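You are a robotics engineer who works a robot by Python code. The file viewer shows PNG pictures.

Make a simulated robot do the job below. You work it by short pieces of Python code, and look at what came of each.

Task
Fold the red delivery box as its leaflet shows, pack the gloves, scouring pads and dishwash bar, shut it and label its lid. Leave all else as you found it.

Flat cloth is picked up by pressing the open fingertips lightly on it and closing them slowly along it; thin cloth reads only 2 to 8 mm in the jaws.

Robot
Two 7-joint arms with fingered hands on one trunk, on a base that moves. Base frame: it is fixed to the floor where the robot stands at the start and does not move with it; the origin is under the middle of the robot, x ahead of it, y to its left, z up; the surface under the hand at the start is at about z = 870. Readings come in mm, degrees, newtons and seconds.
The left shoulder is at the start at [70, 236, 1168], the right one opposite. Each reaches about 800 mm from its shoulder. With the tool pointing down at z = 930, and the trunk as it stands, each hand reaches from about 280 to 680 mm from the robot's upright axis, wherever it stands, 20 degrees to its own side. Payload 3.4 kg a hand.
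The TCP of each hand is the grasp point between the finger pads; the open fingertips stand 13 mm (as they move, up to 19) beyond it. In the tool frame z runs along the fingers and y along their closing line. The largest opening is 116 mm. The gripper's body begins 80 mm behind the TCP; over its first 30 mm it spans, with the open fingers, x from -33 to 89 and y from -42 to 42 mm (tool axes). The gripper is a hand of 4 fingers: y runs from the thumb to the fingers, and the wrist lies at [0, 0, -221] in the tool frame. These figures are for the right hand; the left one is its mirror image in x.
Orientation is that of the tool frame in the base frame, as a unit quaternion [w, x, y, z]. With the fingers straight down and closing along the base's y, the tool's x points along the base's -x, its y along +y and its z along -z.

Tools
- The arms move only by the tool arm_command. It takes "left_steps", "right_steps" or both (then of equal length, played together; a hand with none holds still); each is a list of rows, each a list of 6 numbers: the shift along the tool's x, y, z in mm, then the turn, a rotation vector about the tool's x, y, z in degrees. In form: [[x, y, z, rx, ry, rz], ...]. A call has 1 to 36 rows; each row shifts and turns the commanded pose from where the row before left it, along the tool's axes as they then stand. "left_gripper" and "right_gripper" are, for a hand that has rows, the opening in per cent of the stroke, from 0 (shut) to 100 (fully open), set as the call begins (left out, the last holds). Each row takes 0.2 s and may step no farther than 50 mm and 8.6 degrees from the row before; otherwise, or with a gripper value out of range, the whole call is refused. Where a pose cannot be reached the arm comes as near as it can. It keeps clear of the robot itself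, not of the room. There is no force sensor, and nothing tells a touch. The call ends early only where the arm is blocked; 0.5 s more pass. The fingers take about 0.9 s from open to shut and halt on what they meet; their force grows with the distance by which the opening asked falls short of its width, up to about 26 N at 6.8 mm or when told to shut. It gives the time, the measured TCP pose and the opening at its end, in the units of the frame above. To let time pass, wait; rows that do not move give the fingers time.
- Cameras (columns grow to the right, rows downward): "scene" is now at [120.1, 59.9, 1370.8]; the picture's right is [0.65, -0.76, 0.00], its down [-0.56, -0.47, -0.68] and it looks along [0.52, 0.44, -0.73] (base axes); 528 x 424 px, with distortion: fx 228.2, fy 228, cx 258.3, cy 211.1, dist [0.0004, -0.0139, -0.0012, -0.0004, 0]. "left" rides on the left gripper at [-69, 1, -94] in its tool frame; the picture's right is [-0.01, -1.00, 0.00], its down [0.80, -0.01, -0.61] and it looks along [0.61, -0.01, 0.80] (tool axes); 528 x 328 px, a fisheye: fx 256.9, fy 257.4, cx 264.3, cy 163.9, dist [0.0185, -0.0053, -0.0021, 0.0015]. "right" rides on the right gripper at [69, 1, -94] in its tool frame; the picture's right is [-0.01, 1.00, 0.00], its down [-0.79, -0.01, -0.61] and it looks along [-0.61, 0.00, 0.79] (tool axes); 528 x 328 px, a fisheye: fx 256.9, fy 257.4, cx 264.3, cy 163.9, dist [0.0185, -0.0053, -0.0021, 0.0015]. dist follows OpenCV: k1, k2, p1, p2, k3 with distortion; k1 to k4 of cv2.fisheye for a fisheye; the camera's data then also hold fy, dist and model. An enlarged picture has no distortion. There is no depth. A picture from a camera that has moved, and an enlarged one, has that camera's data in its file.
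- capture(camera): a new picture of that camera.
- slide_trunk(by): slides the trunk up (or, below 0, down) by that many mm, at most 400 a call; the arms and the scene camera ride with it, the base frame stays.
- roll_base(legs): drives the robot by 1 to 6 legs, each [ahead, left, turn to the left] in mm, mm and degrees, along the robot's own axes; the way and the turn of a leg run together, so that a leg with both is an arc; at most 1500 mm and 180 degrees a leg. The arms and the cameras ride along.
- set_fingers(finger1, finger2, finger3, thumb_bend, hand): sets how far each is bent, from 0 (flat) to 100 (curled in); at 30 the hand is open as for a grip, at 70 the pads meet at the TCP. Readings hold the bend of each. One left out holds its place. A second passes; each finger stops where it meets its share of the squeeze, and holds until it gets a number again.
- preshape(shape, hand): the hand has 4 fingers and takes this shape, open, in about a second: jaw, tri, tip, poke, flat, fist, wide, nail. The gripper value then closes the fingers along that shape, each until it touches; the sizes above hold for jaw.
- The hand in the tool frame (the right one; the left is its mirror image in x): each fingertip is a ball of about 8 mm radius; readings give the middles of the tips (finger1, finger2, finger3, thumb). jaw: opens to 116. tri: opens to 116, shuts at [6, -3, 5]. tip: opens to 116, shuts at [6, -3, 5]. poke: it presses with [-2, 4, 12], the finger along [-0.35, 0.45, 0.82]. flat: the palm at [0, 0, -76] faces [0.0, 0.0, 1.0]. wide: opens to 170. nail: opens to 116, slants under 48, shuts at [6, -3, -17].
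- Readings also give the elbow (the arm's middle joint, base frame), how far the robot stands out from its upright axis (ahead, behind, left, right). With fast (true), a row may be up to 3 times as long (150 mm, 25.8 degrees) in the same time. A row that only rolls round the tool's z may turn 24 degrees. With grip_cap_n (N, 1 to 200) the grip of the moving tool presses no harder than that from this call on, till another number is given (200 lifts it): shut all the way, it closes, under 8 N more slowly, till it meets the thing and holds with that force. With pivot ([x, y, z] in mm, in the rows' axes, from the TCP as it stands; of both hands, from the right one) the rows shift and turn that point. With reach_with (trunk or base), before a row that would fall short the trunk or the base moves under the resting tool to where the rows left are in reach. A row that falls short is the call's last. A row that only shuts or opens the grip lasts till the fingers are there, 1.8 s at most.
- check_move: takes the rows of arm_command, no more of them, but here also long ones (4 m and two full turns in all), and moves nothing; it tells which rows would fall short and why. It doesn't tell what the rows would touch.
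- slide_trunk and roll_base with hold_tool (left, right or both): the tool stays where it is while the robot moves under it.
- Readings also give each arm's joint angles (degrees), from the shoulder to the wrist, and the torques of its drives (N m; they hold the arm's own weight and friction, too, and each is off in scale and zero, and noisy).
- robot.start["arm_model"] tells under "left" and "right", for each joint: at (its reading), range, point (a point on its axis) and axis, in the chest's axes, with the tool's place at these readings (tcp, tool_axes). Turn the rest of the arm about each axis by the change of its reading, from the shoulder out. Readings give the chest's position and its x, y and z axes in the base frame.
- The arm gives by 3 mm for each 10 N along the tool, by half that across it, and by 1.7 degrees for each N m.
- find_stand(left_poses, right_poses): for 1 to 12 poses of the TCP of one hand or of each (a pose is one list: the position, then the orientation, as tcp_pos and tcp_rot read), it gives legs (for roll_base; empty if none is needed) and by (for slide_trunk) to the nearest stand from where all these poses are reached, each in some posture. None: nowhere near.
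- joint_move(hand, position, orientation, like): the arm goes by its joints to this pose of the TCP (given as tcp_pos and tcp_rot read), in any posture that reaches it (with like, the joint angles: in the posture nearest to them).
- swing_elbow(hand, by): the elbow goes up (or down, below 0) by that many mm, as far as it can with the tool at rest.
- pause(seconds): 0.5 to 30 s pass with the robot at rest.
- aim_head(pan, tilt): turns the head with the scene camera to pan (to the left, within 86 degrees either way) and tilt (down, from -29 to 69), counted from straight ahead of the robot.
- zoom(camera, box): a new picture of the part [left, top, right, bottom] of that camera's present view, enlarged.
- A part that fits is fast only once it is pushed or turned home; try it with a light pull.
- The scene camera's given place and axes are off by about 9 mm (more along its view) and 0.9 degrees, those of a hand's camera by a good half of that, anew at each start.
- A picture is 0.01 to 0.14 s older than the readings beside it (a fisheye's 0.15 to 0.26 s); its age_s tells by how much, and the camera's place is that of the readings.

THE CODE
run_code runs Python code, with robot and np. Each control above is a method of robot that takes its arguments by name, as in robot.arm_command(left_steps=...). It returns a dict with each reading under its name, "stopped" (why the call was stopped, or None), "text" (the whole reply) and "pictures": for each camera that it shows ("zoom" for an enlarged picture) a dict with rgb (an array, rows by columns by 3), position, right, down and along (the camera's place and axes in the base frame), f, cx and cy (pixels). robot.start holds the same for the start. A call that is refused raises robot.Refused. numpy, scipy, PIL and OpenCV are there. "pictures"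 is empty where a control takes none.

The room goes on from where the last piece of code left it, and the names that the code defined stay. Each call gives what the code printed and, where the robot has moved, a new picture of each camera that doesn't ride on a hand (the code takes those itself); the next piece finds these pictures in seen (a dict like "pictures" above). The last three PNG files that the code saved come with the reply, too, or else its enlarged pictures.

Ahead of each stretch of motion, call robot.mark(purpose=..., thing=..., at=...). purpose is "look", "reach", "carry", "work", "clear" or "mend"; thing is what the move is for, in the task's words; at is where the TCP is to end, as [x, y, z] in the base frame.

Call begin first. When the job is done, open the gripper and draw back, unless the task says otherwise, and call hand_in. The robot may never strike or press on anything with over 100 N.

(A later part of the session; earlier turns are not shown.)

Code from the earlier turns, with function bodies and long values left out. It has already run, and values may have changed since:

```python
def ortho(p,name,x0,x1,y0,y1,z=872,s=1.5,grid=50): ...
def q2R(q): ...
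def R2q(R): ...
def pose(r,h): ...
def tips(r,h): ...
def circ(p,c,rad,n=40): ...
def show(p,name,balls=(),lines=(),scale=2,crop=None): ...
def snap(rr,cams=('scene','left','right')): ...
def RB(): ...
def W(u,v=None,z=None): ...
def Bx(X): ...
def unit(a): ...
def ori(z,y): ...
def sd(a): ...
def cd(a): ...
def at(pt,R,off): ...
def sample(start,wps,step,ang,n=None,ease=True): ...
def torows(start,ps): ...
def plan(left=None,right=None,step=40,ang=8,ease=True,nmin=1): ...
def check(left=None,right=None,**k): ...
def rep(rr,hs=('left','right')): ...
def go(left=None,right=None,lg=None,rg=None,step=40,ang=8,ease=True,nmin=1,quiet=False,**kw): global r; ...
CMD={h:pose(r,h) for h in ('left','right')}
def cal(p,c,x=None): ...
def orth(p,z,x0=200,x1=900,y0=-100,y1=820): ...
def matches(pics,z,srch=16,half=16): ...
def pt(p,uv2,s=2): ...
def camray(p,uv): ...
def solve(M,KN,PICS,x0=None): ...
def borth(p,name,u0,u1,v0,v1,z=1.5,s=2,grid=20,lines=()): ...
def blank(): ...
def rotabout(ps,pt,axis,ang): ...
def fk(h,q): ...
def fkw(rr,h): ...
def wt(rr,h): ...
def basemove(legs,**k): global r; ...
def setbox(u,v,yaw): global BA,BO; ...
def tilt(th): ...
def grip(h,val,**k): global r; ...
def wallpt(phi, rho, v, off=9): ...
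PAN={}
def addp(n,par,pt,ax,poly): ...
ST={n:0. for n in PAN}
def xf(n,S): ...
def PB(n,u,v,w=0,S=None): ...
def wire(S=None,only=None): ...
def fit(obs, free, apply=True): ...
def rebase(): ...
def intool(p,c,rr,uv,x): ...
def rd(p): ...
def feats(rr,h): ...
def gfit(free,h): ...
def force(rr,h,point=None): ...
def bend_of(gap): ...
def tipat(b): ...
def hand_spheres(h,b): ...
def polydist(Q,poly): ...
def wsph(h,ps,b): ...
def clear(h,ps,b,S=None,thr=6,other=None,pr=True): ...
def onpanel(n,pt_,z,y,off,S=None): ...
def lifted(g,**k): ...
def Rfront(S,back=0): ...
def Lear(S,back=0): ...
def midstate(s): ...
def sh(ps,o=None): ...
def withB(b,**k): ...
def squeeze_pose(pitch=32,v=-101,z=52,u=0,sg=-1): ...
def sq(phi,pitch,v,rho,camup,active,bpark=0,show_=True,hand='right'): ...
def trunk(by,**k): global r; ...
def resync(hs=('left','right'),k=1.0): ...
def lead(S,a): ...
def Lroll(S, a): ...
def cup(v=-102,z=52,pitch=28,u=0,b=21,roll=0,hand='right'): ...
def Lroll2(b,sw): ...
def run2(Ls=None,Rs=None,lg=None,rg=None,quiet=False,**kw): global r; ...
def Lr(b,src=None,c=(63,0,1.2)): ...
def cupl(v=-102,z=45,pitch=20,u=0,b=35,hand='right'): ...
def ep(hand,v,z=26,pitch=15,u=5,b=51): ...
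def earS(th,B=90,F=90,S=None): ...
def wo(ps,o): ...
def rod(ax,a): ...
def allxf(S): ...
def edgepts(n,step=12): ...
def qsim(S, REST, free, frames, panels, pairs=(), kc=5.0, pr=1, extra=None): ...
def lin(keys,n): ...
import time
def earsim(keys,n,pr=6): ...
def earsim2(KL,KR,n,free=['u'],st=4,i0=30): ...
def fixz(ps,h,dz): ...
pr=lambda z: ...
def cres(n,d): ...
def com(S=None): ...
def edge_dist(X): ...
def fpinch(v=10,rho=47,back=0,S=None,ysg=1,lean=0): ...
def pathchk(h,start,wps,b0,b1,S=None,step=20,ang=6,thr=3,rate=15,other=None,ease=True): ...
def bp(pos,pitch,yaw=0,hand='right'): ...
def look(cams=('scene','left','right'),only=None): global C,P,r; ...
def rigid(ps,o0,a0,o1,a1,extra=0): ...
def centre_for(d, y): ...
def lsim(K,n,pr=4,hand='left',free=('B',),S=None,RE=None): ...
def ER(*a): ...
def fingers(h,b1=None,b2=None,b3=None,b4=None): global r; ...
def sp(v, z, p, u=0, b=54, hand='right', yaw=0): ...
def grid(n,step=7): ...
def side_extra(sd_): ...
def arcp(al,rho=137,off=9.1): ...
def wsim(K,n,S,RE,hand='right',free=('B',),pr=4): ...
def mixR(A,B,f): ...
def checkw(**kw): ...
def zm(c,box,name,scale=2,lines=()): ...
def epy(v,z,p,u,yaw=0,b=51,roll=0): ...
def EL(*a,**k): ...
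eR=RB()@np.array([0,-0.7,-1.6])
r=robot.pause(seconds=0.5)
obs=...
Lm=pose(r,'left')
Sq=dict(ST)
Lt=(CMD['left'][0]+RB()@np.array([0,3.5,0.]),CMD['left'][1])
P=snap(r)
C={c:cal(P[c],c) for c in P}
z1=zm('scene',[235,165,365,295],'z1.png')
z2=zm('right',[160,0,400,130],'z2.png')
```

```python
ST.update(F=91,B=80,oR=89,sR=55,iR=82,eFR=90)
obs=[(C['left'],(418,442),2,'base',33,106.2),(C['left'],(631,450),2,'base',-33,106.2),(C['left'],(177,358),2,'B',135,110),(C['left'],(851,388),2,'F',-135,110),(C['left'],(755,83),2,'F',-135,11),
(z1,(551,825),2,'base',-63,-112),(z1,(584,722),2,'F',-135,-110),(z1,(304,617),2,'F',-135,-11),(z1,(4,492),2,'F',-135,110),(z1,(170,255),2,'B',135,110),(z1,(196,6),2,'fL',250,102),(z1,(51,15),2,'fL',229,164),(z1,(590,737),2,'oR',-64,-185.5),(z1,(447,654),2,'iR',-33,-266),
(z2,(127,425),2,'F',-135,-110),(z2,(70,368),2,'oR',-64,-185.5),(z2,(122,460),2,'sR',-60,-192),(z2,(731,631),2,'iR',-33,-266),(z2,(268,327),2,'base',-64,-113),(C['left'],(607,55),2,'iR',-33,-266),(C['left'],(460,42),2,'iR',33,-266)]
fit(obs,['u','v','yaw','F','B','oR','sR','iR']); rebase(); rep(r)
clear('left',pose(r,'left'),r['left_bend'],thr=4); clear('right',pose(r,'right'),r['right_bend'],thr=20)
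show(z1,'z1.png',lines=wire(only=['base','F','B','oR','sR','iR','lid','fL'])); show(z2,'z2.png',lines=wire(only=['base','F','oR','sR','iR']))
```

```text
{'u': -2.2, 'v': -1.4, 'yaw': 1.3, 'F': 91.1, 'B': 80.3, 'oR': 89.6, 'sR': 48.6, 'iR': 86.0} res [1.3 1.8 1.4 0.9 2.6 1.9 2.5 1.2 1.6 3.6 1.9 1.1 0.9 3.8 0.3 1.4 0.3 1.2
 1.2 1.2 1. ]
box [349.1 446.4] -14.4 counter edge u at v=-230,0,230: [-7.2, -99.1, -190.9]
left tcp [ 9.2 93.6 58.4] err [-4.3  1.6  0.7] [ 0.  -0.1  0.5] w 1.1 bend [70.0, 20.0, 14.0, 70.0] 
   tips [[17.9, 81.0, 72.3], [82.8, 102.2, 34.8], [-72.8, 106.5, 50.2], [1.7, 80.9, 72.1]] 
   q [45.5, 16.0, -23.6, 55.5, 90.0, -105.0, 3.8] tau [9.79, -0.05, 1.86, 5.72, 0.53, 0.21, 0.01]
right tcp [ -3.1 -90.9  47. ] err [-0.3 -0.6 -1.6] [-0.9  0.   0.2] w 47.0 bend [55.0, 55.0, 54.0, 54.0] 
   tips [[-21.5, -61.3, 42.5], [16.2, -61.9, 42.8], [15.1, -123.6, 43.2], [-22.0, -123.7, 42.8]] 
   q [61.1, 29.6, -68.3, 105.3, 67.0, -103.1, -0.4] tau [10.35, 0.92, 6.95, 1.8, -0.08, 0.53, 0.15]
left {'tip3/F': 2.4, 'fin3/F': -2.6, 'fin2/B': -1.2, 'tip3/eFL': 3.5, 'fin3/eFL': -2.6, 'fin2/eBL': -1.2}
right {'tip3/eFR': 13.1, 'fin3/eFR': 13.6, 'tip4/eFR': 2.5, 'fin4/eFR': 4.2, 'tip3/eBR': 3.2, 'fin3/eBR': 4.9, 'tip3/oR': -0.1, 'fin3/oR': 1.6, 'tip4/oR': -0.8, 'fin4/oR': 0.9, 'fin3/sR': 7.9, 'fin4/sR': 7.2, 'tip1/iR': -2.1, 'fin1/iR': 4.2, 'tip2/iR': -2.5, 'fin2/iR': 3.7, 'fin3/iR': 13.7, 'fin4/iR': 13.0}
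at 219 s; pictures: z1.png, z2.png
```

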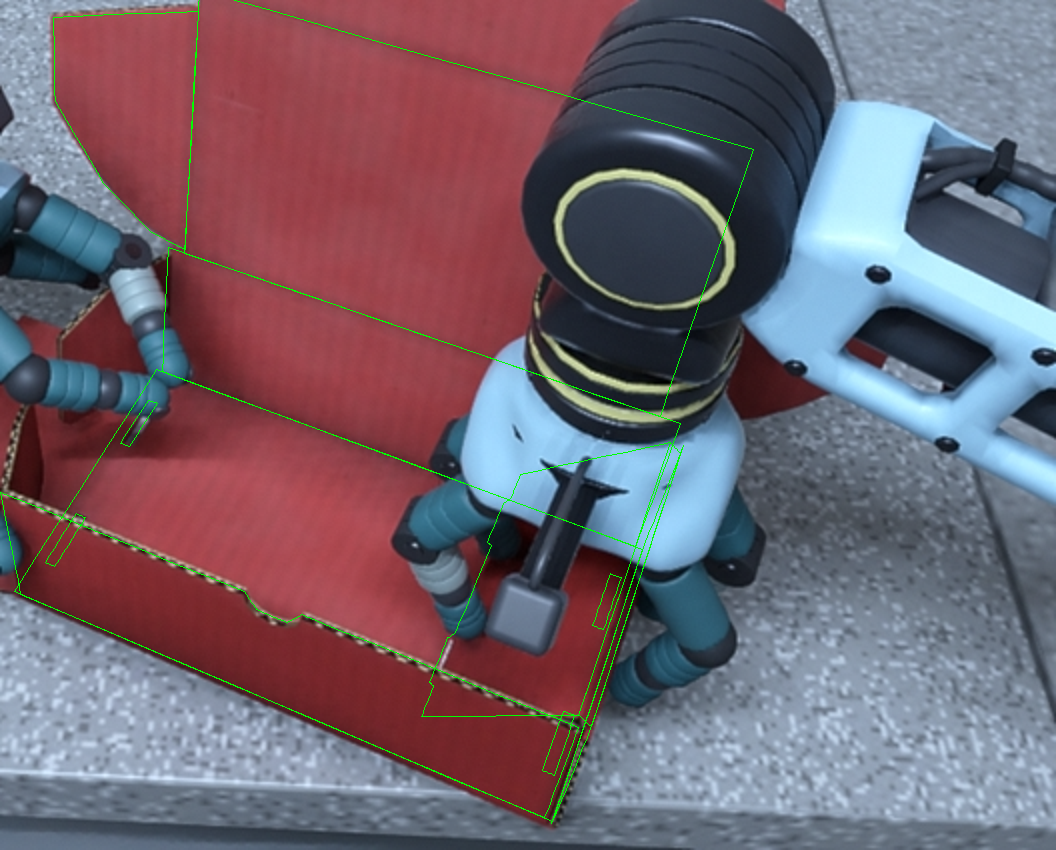

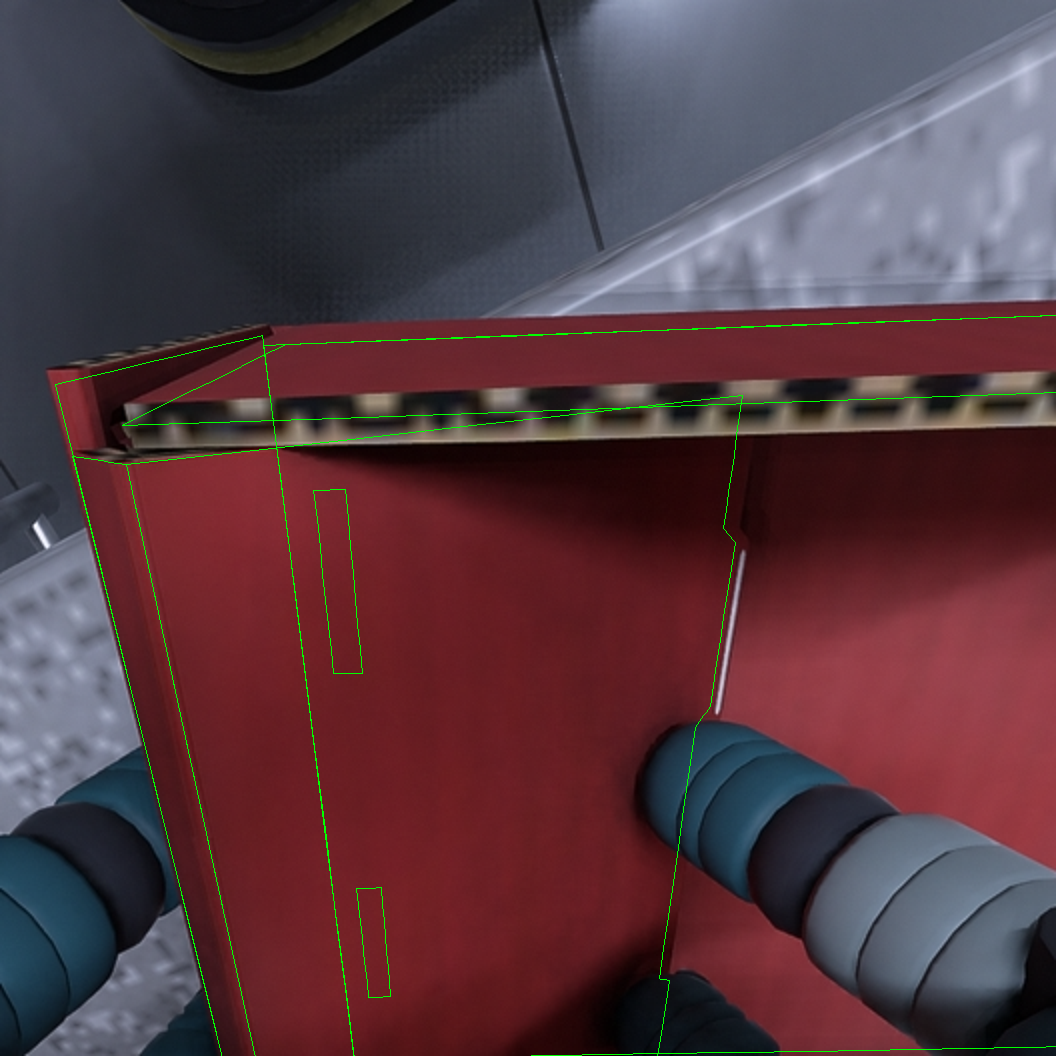

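```python
fingers('left',None,27,None,None)
go(right=[(CMD['right'][0]+[0,0,-10],CMD['right'][1])],step=4,quiet=True)
rep(r,['left']); print(force(r,'right'))
fingers('right',78,78,None,None)
time.sleep(2.0)
r=robot.pause(seconds=0.5); rep(r); print(force(r,'right'))
P=snap(r); C={c:cal(P[c],c) for c in P}
z1=zm('scene',[235,165,365,295],'z1.png'); z2=zm('right',[160,0,400,130],'z2.png'); show(C['left'],'left.png')
```

```text
t 220.9 None
left tcp [10.3 94.5 56.3] err [-3.3  2.5 -1.4] [ 0.1 -0.2  0.5] w 1.1 bend [70.0, 26.0, 11.0, 70.0] 
   tips [[18.9, 81.8, 70.1], [78.3, 100.3, 32.1], [-74.2, 108.3, 49.0], [2.6, 81.7, 70.0]] 
   q [45.3, 16.2, -23.5, 55.8, 90.0, -104.9, 3.9] tau [10.04, -1.71, 1.3, 5.67, 0.79, -0.03, 0.06]
left tcp [10.2 94.2 56.4] err [-3.3  2.2 -1.3] [ 0.1 -0.2  0.5] w 1.1 bend [70.0, 26.0, 11.0, 70.0] 
   tips [[18.9, 81.5, 70.2], [78.3, 100.0, 32.2], [-73.1, 108.3, 49.7], [2.6, 81.4, 70.1]] 
   q [45.3, 16.2, -23.5, 55.8, 90.0, -104.9, 3.9] tau [9.92, -1.08, 1.67, 5.94, 0.87, 0.01, 0.0]
[ 0.1  3.9 -3.4]
t 223.6 None
right tcp [ -4.4 -91.5  35.7] err [-1.6 -1.2 -2.9] [-1.2  0.1 -0. ] w 19.4 bend [76.0, 61.0, 54.0, 53.0] 
   tips [[-23.3, -90.8, 40.1], [14.9, -71.2, 29.7], [13.1, -123.8, 32.3], [-23.8, -123.1, 32.5]] 
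   q [60.2, 29.6, -69.0, 104.9, 66.0, -102.2, -0.6] tau [11.12, -0.04, 7.1, 2.02, 0.12, 0.43, 0.13]
left tcp [10.3 94.3 56.3] err [-3.3  2.3 -1.4] [ 0.1 -0.1  0.6] w 1.1 bend [70.0, 26.0, 11.0, 70.0] 
   tips [[19.0, 81.7, 70.1], [78.4, 100.2, 32.0], [-73.0, 108.3, 49.6], [2.7, 81.5, 70.0]] 
   q [45.3, 16.2, -23.5, 55.9, 90.0, -104.8, 3.9] tau [9.67, -0.39, 1.49, 6.02, 0.71, 0.06, -0.01]
right tcp [ -4.4 -91.5  35.9] err [-1.6 -1.2 -2.7] [-1.2 -0.   0.1] w 19.3 bend [76.0, 61.0, 54.0, 53.0] 
   tips [[-23.3, -90.9, 40.3], [14.9, -71.1, 29.9], [13.1, -123.8, 32.6], [-23.8, -123.1, 32.6]] 
   q [60.2, 29.6, -69.0, 105.0, 66.0, -102.1, -0.6] tau [10.8, 0.73, 7.24, 2.03, 0.06, 0.52, 0.11]
[-0.4  2.  -1.6]
at 224 s; pictures: scene, z1.png, z2.png, left.png
```

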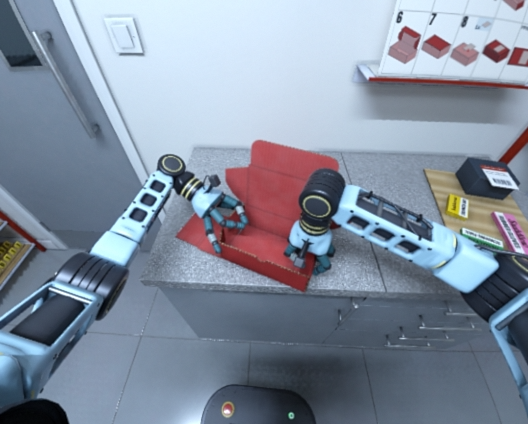

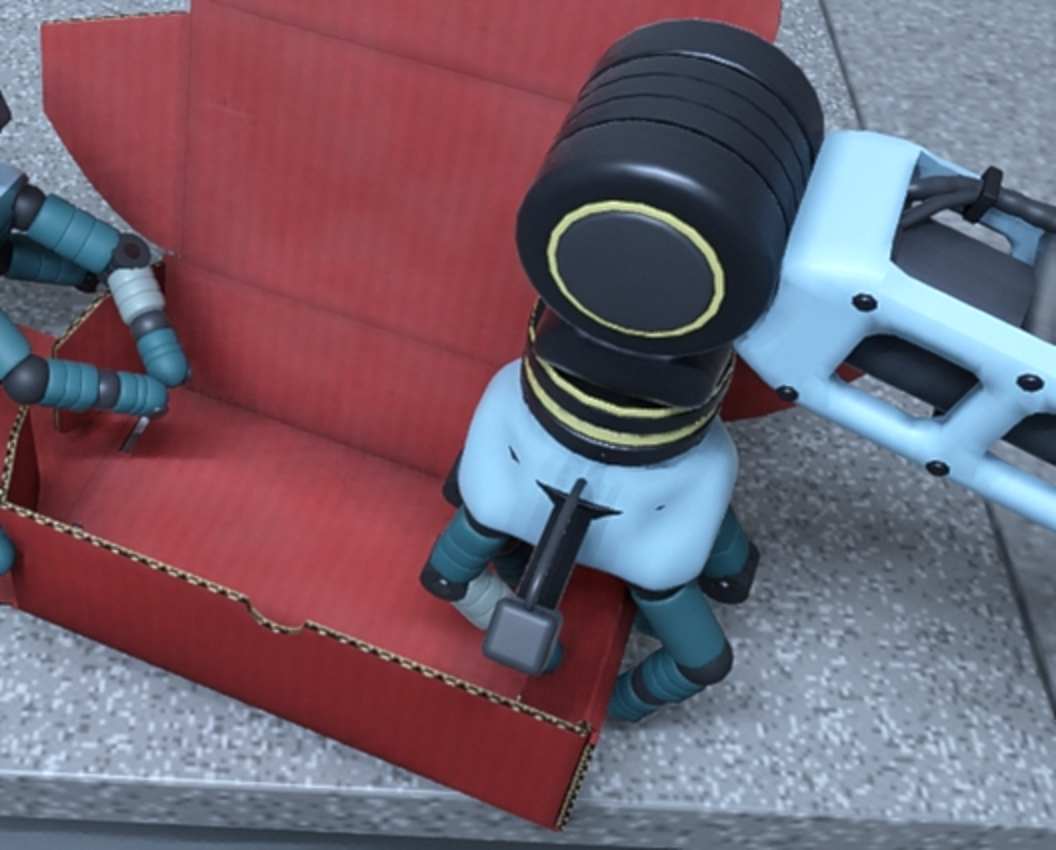

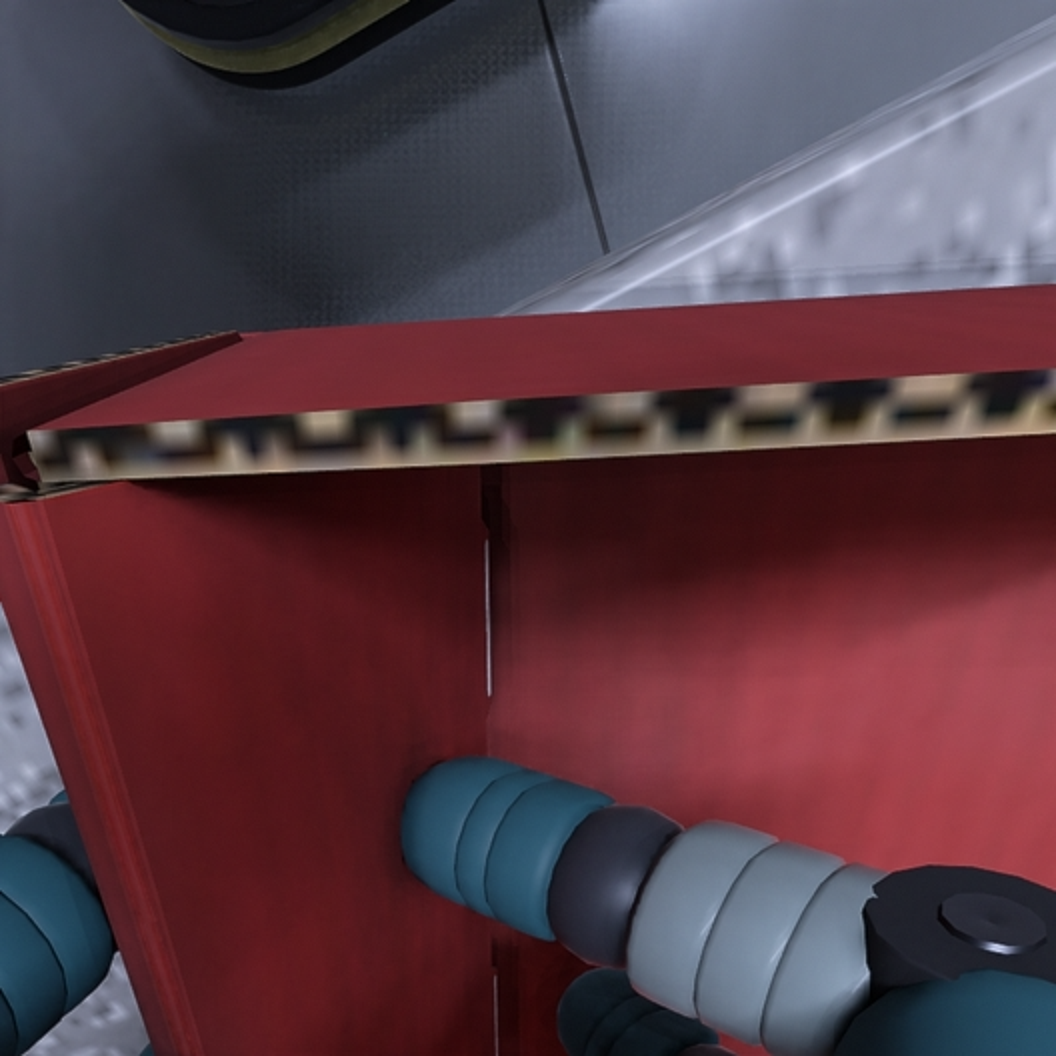

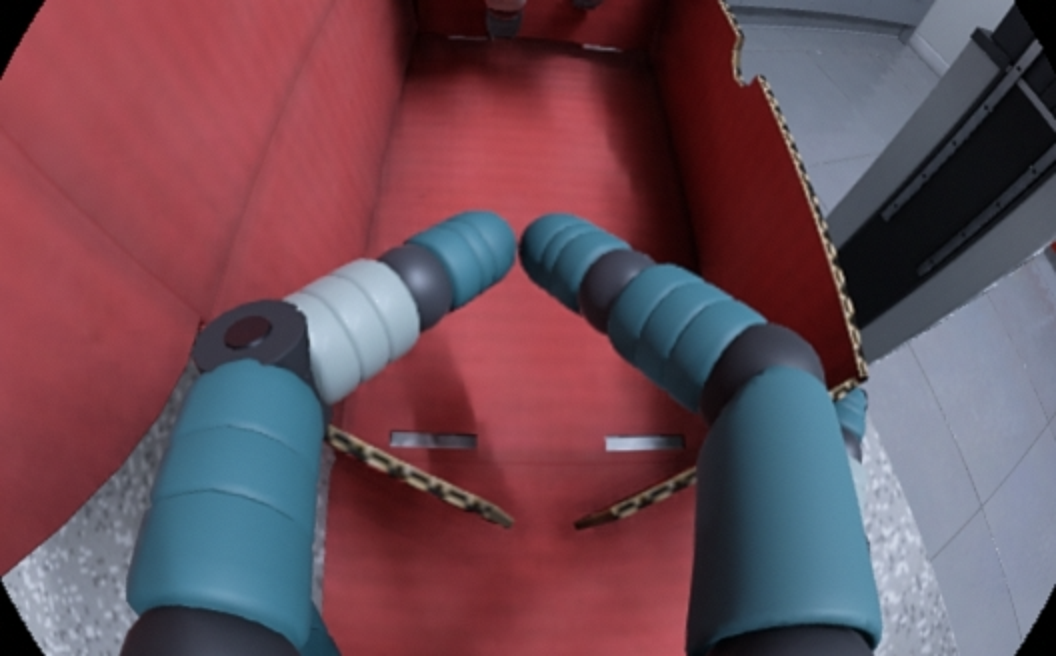

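```python
fingers('right',81,81,57,57)
time.sleep(2.0)
r=robot.pause(seconds=0.5); rep(r); print(force(r,'right'))
P=snap(r); C={c:cal(P[c],c) for c in P}
z1=zm('left',[170,0,360,70],'z1.png'); z2=zm('right',[120,0,330,200],'z2.png'); show(C['left'],'left.png')
```

```text
t 226.3 None
right tcp [ -2.5 -91.5  36. ] err [ 0.3 -1.1 -2.6] [-1.3 -0.   0.2] w 13.2 bend [79.0, 78.0, 54.0, 53.0] 
   tips [[-21.1, -97.1, 42.8], [15.9, -96.4, 41.1], [15.3, -122.9, 32.1], [-22.6, -121.6, 32.7]] 
   q [60.2, 29.7, -69.0, 104.9, 66.0, -102.2, -0.8] tau [11.24, 0.72, 7.82, 2.13, -0.26, 0.83, 0.19]
left tcp [10.9 92.4 57. ] err [-2.7  0.4 -0.7] [ 0.1 -0.2  0.5] w 1.1 bend [70.0, 26.0, 11.0, 70.0] 
   tips [[19.6, 79.7, 70.8], [78.0, 97.3, 32.0], [-72.4, 106.5, 50.3], [3.3, 79.6, 70.7]] 
   q [45.4, 16.1, -23.6, 55.5, 90.0, -104.8, 3.7] tau [9.24, -0.6, 1.48, 6.03, 0.75, -0.07, 0.1]
right tcp [ -2.4 -91.8  36. ] err [ 0.4 -1.5 -2.6] [-1.5 -0.1  0.3] w 12.5 bend [79.0, 78.0, 55.0, 55.0] 
   tips [[-21.0, -97.5, 42.8], [16.0, -96.7, 41.1], [15.8, -122.5, 31.8], [-22.0, -121.5, 31.0]] 
   q [60.2, 29.8, -69.0, 104.9, 66.0, -102.2, -1.0] tau [11.93, 0.25, 7.82, 1.51, -0.18, 0.65, 0.27]
[ 0.9  2.6 -0.6]
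at 227 s; pictures: scene, z1.png, z2.png, left.png
```

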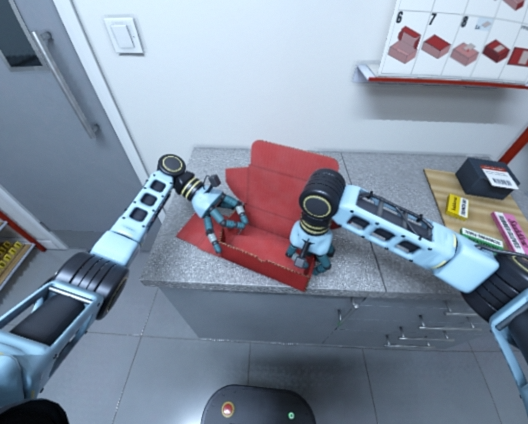

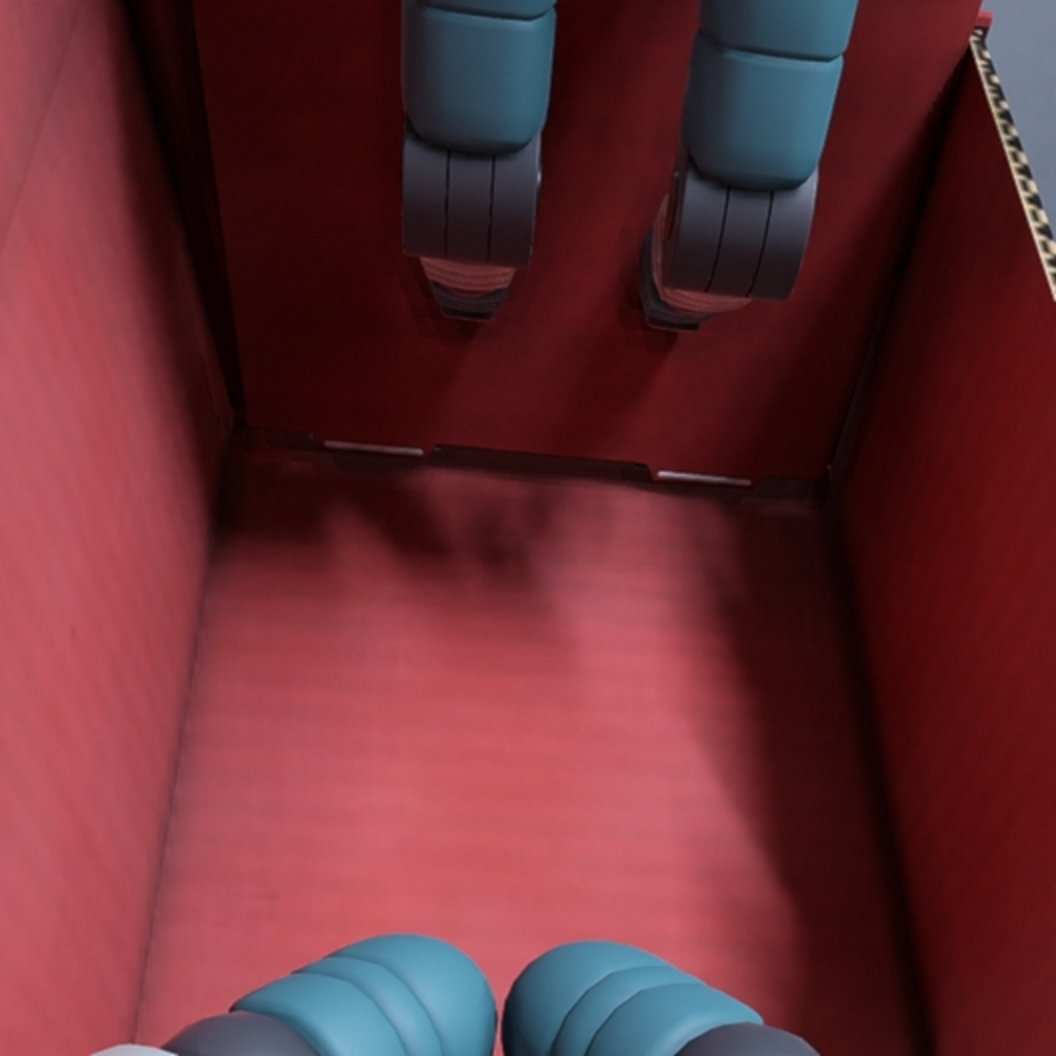

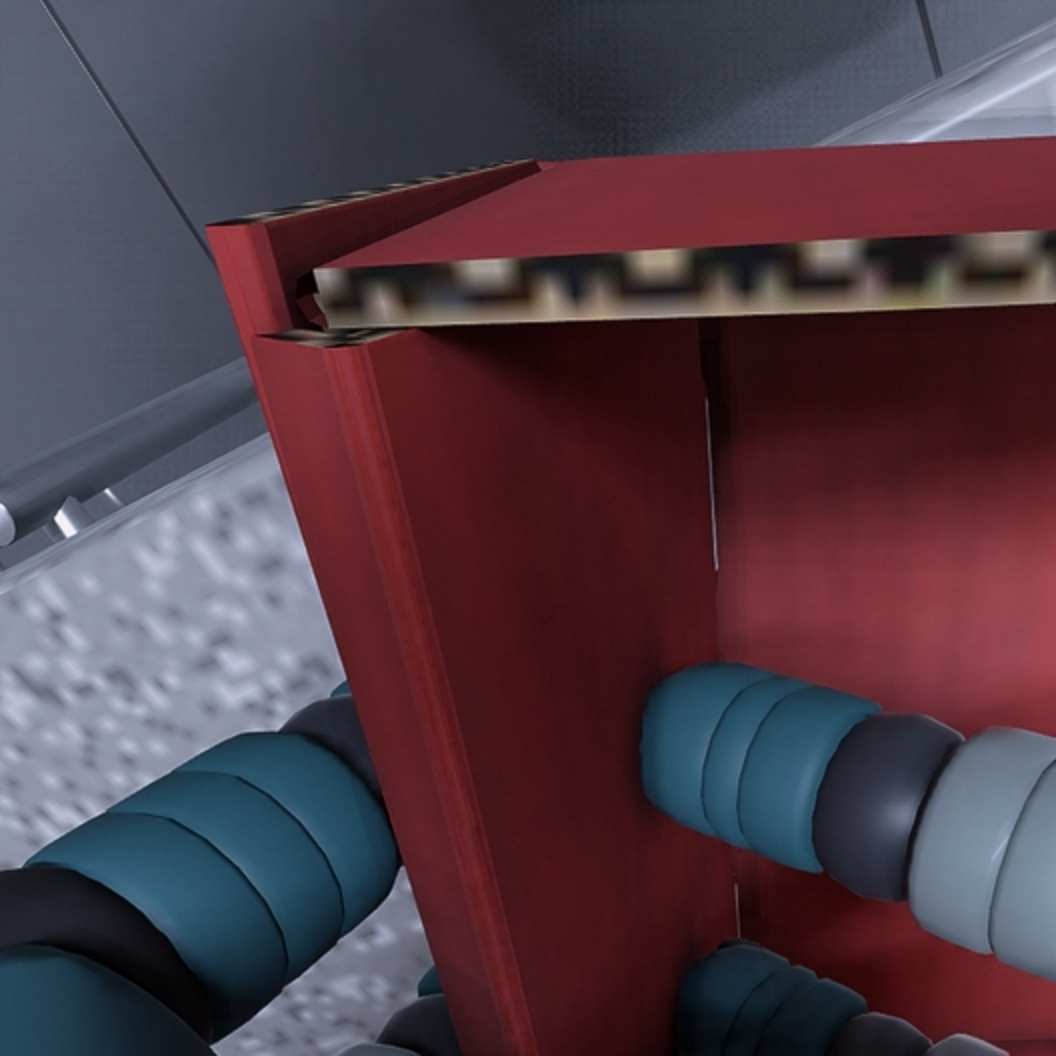

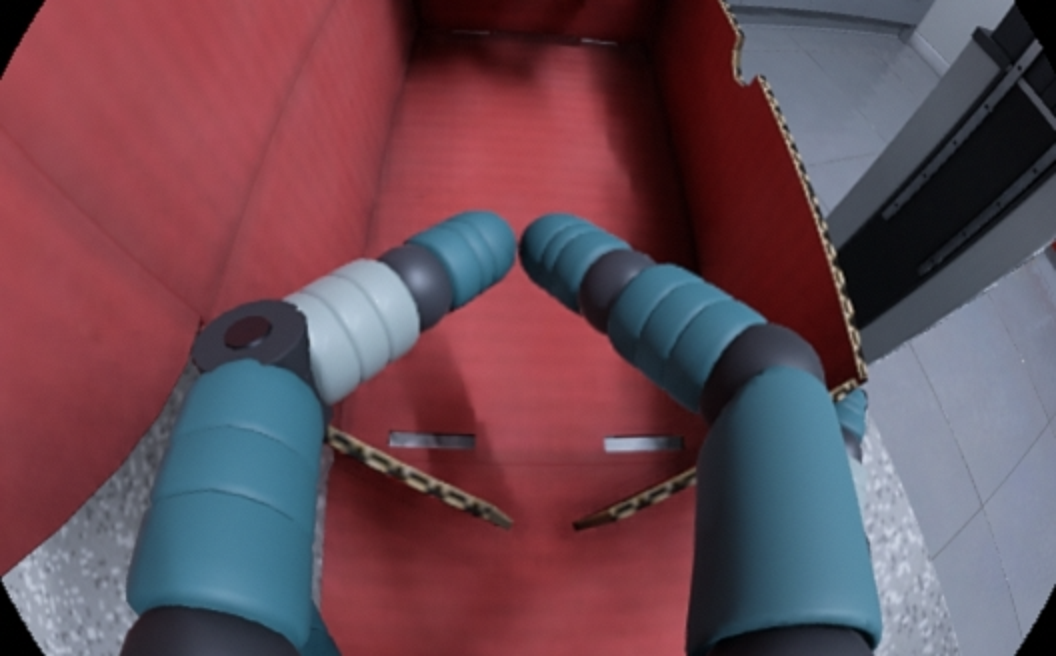

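```python
go(right=[(CMD['right'][0]+[0,0,-7],CMD['right'][1])],step=2.5,ease=False); print(force(r,'right')); rep(r,['left'])
z1=zm('left',[205,0,335,40],'z1.png'); z2=zm('right',[120,0,330,200],'z2.png')
```

```text
t 228.2 rows 3
right tcp [ -2.4 -92.4  31.8] err [ 0.4 -2.   0.2] [-1.6  0.   0.3] w 12.5 bend [80.0, 80.0, 55.0, 54.0] 
   tips [[-21.5, -97.7, 40.7], [16.3, -99.7, 40.1], [15.9, -123.0, 27.7], [-22.0, -123.2, 27.6]] 
   q [60.0, 29.6, -69.3, 104.4, 65.7, -101.9, -1.2] tau [7.31, 1.55, 4.61, 1.17, -0.03, 0.71, 0.24]
[ -0.    2.6 -11.1]
left tcp [10.4 92.4 57. ] err [-3.2  0.3 -0.7] [-0.  -0.2  0.3] w 1.1 bend [70.0, 26.0, 12.0, 70.0] 
   tips [[19.0, 79.7, 70.9], [77.5, 97.0, 32.0], [-73.6, 106.2, 49.3], [2.7, 79.7, 70.7]] 
   q [45.4, 16.0, -23.6, 55.5, 90.0, -104.8, 3.7] tau [9.31, 0.06, 1.66, 5.74, 0.65, -0.11, 0.1]
at 228 s; pictures: scene, z1.png, z2.png
```

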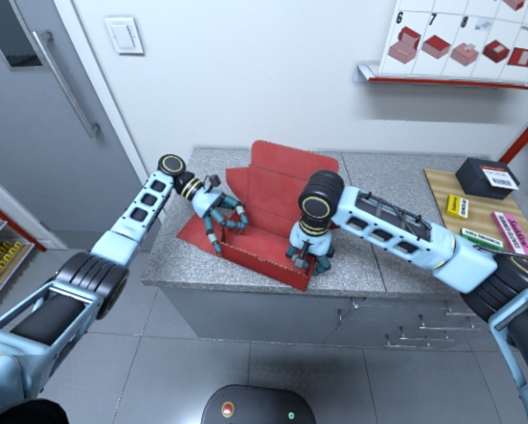

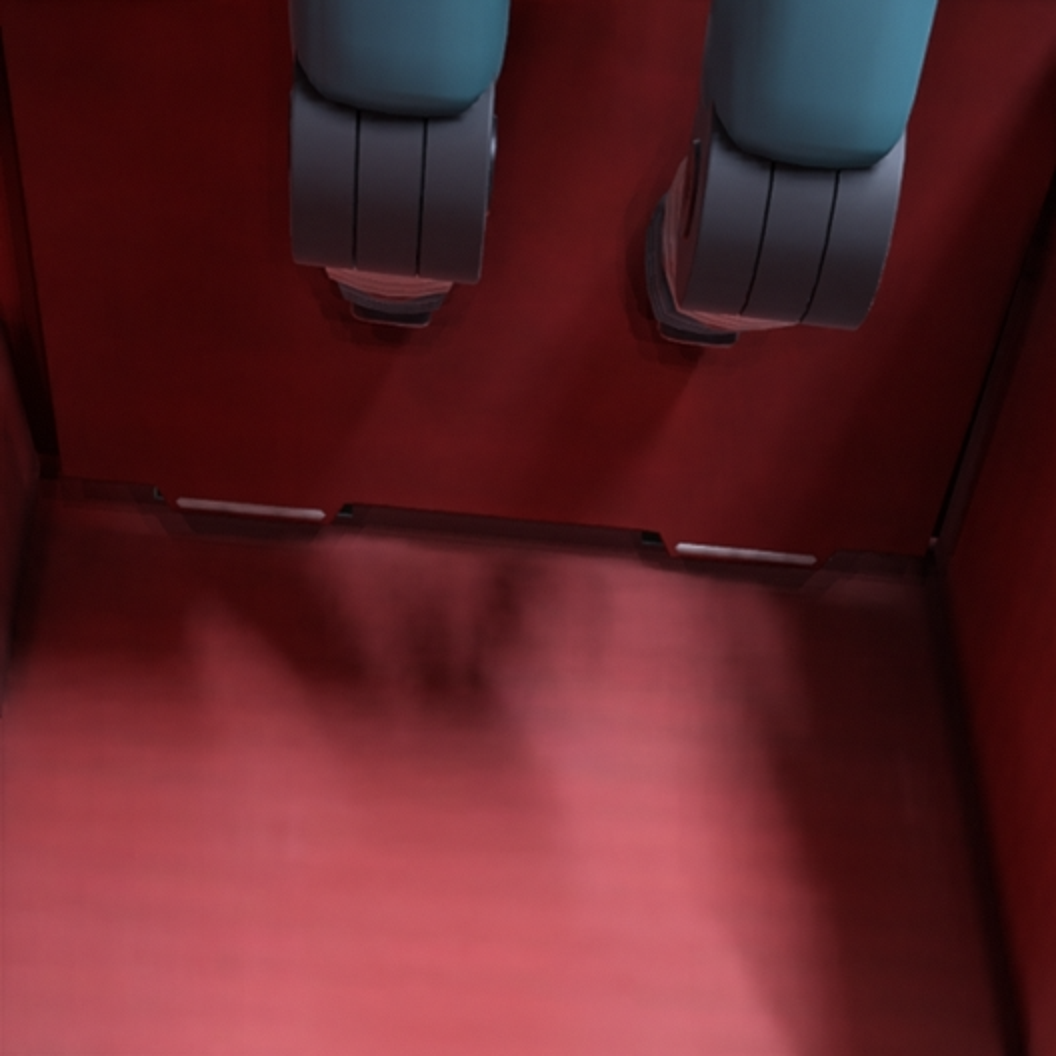

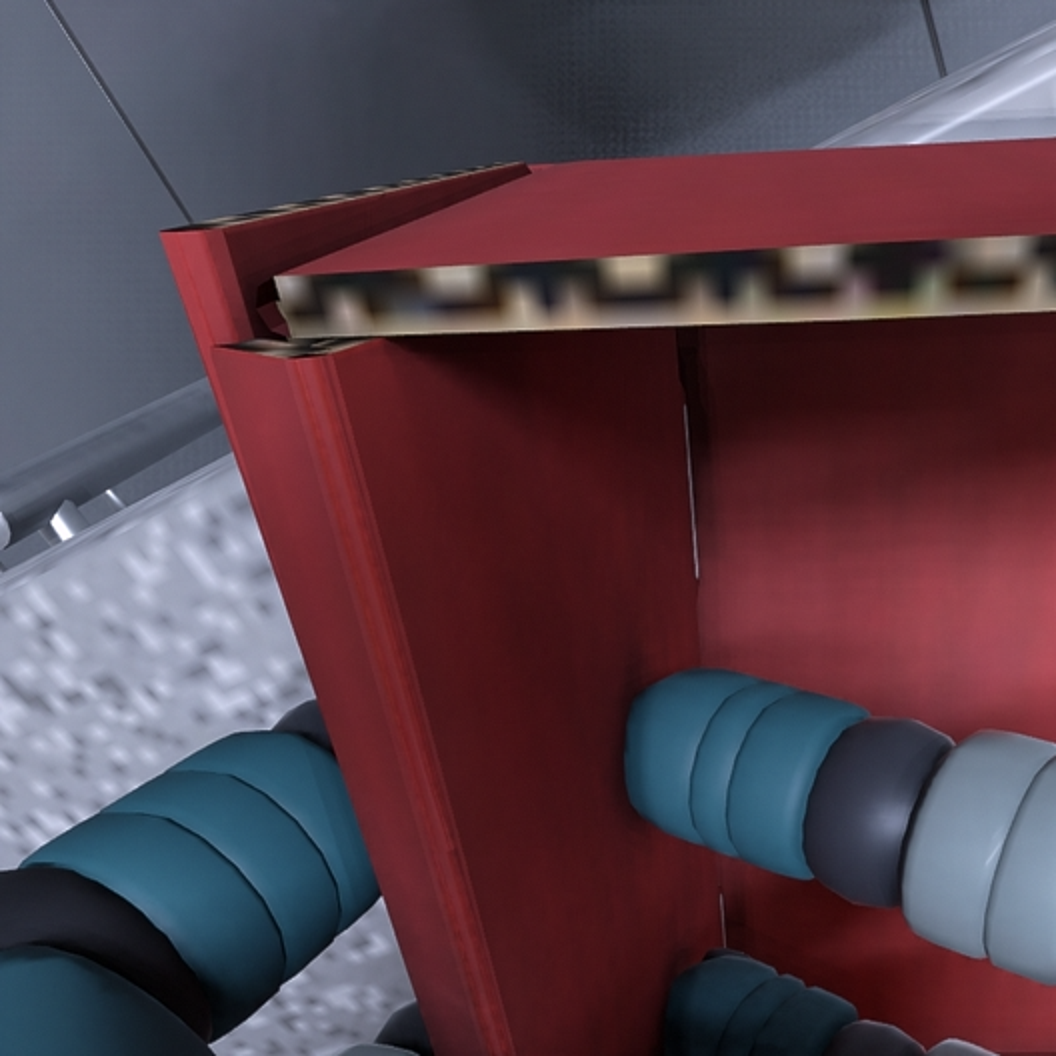

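```python
import inspect
look(only=())
rep(r,['left','right'])
print(PAN)
print(force(r,'right'))
```

```text
left tcp [10.4 92.4 57. ] err [-3.2  0.3 -0.7] [-0.  -0.2  0.3] w 1.1 bend [70.0, 26.0, 12.0, 70.0] 
   tips [[19.0, 79.7, 70.9], [77.5, 97.0, 32.0], [-73.6, 106.2, 49.3], [2.7, 79.7, 70.7]] 
   q [45.4, 16.0, -23.6, 55.5, 90.0, -104.8, 3.7] tau [9.31, 0.06, 1.66, 5.74, 0.65, -0.11, 0.1]
right tcp [ -2.4 -92.4  31.8] err [ 0.4 -2.   0.2] [-1.6  0.   0.3] w 12.5 bend [80.0, 80.0, 55.0, 54.0] 
   tips [[-21.5, -97.7, 40.7], [16.3, -99.7, 40.1], [15.9, -123.0, 27.7], [-22.0, -123.2, 27.6]] 
   q [60.0, 29.6, -69.3, 104.4, 65.7, -101.9, -1.2] tau [7.31, 1.55, 4.61, 1.17, -0.03, 0.71, 0.24]
{'base': {'par': None, 'pt': array([0., 0., 0.]), 'ax': array([0., 0., 0.]), 'poly': [(-63, -113), (-63, 113), (63, 113), (63, -113)]}, 'F': {'par': 'base', 'pt': array([-63.,   0.,   0.]), 'ax': array([0., 1., 0.]), 'poly': [(-63, 110), (-135, 110), (-135, 11), (-126, 6), (-126, -6), (-135, -11), (-135, -110), (-63, -110)]}, 'B': {'par': 'base', 'pt': array([63.,  0.,  0.]), 'ax': array([ 0., -1.,  0.]), 'poly': [(63, 110), (135, 110), (135, -110), (63, -110)]}, 'lid': {'par': 'B', 'pt': array([135.,   0.,   0.]), 'ax': array([ 0., -1.,  0.]), 'poly': [(135, 102), (259, 102), (259, -102), (135, -102)]}, 'tuck': {'par': 'lid', 'pt': array([259.,   0.,   0.]), 'ax': array([ 0., -1.,  0.]), 'poly': [(259, 96.5), (305, 96.5), (319, 91), (324.5, 77), (324.5, -77), (319, -91), (305, -96.5), (259, -96.5)]}, 'eFL': {'par': 'F', 'pt': array([  0., 110.,   0.]), 'ax': array([1., 0., 0.]), 'poly': [(-66, 110), (-66, 165), (-70, 169), (-118, 169), (-131, 143), (-133, 110)]}, 'eBL': {'par': 'B', 'pt': array([  0., 110.,   0.]), 'ax': array([1., 0., 0.]), 'poly': [(66, 110), (66, 165), (70, 169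), (118, 169), (131, 143), (133, 110)]}, 'oL': {'par': 'base', 'pt': array([  0., 113.,   0.]), 'ax': array([1., 0., 0.]), 'poly': [(-64, 113), (-64, 185.5), (64, 185.5), (64, 113)]}, 'sL': {'par': 'oL', 'pt': array([  0. , 185.5,   0. ]), 'ax': array([1., 0., 0.]), 'poly': [(-60, 185.5), (-60, 192), (60, 192), (60, 185.5)]}, 'iL': {'par': 'sL', 'pt': array([  0., 192.,   0.]), 'ax': array([1., 0., 0.]), 'poly': [(-60, 192), (-58, 263), (-45, 263), (-43, 266), (-23, 266), (-21, 263), (21, 263), (23, 266), (43, 266), (45, 263), (58, 263), (60, 192)]}, 'fL': {'par': 'lid', 'pt': array([  0., 102.,   0.]), 'ax': array([1., 0., 0.]), 'poly': [(137, 102), (140, 118), (157, 141), (190, 164), (229, 164), (250, 102)]}, 'eFR': {'par': 'F', 'pt': array([   0., -110.,    0.]), 'ax': array([-1.,  0.,  0.]), 'poly': [(-66, -110), (-66, -165), (-70, -169), (-118, -169), (-131, -143), (-133, -110)]}, 'eBR': {'par': 'B', 'pt': array([   0., -110.,    0.]), 'ax': array([-1.,  0.,  0.]), 'poly': [(66, -110), (66, -165), (70, -169), (118, -169), (131, -143), (133, -110)]}, 'oR': {'par': 'base', 'pt': array([   0., -113.,    0.]), 'ax': array([-1.,  0.,  0.]), 'poly': [(-64, -113), (-64, -185.5), (64, -185.5), (64, -113)]}, 'sR': {'par': 'oR', 'pt': array([   0. , -185.5,    0. ]), 'ax': array([-1.,  0.,  0.]), 'poly': [(-60, -185.5), (-60, -192), (60, -192), (60, -185.5)]}, 'iR': {'par': 'sR', 'pt': array([   0., -192.,    0.]), 'ax': array([-1.,  0.,  0.]), 'poly': [(-60, -192), (-58, -263), (-45, -263), (-43, -266), (-23, -266), (-21, -263), (21, -263), (23, -266), (43, -266), (45, -263), (58, -263), (60, -192)]}, 'fR': {'par': 'lid', 'pt': array([   0., -102.,    0.]), 'ax': array([-1.,  0.,  0.]), 'poly': [(137, -102), (140, -118), (157, -141), (190, -164), (229, -164), (250, -102)]}}
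[ -0.    2.6 -11.1]
at 228 s; pictures: scene.png, left.png, right.png
```

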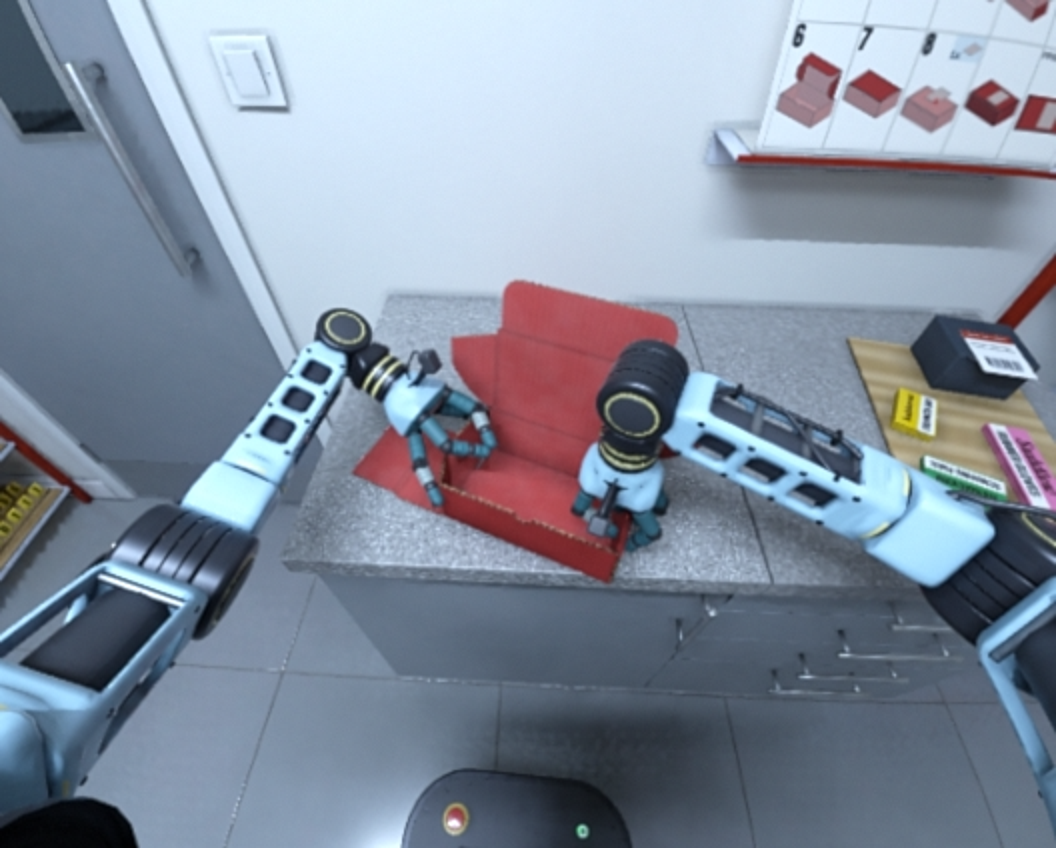

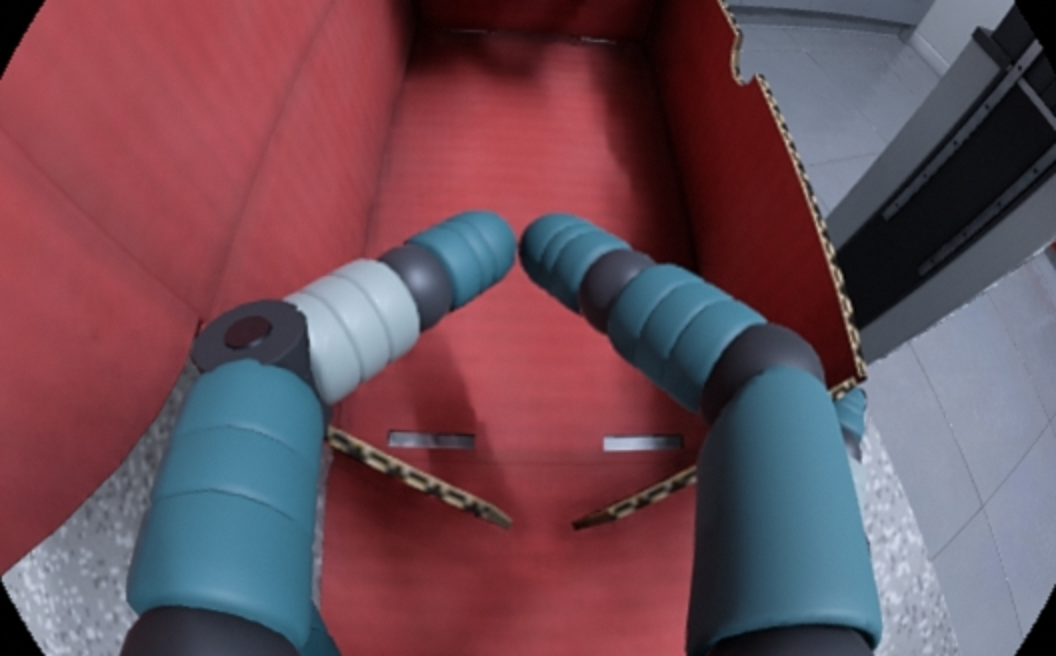

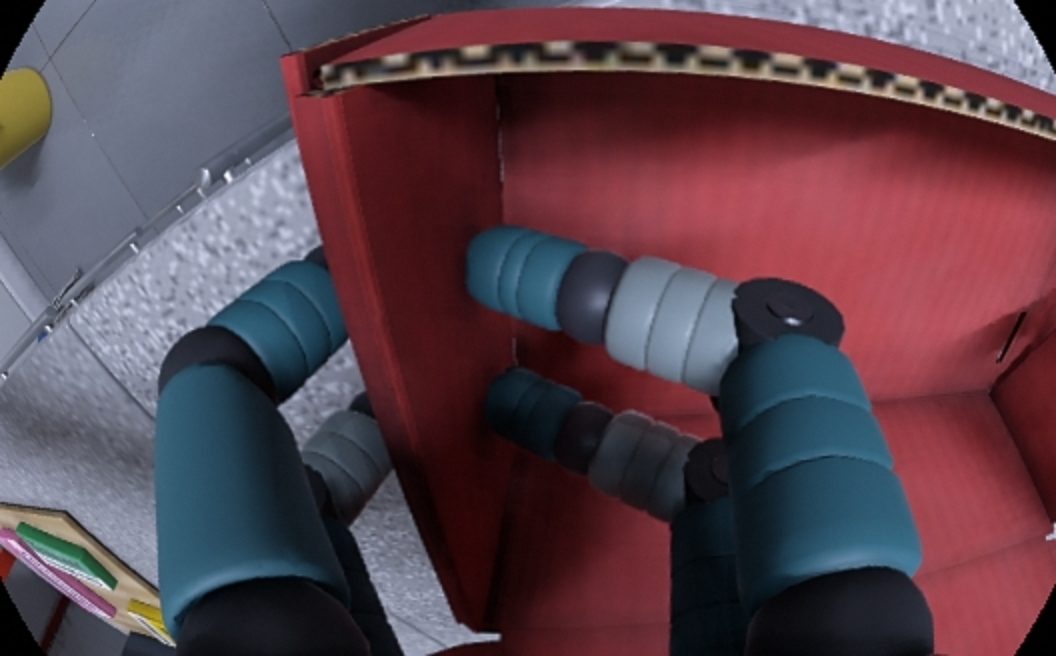

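```python
z1=zm('left',[200,0,330,50],'z1.png',scale=2)
z2=zm('right',[210,20,300,120],'z2.png',scale=2)
z3=zm('right',[125,10,235,80],'z3.png',scale=2)
```

```text
at 228 s; pictures: z1.png, z2.png, z3.png
```

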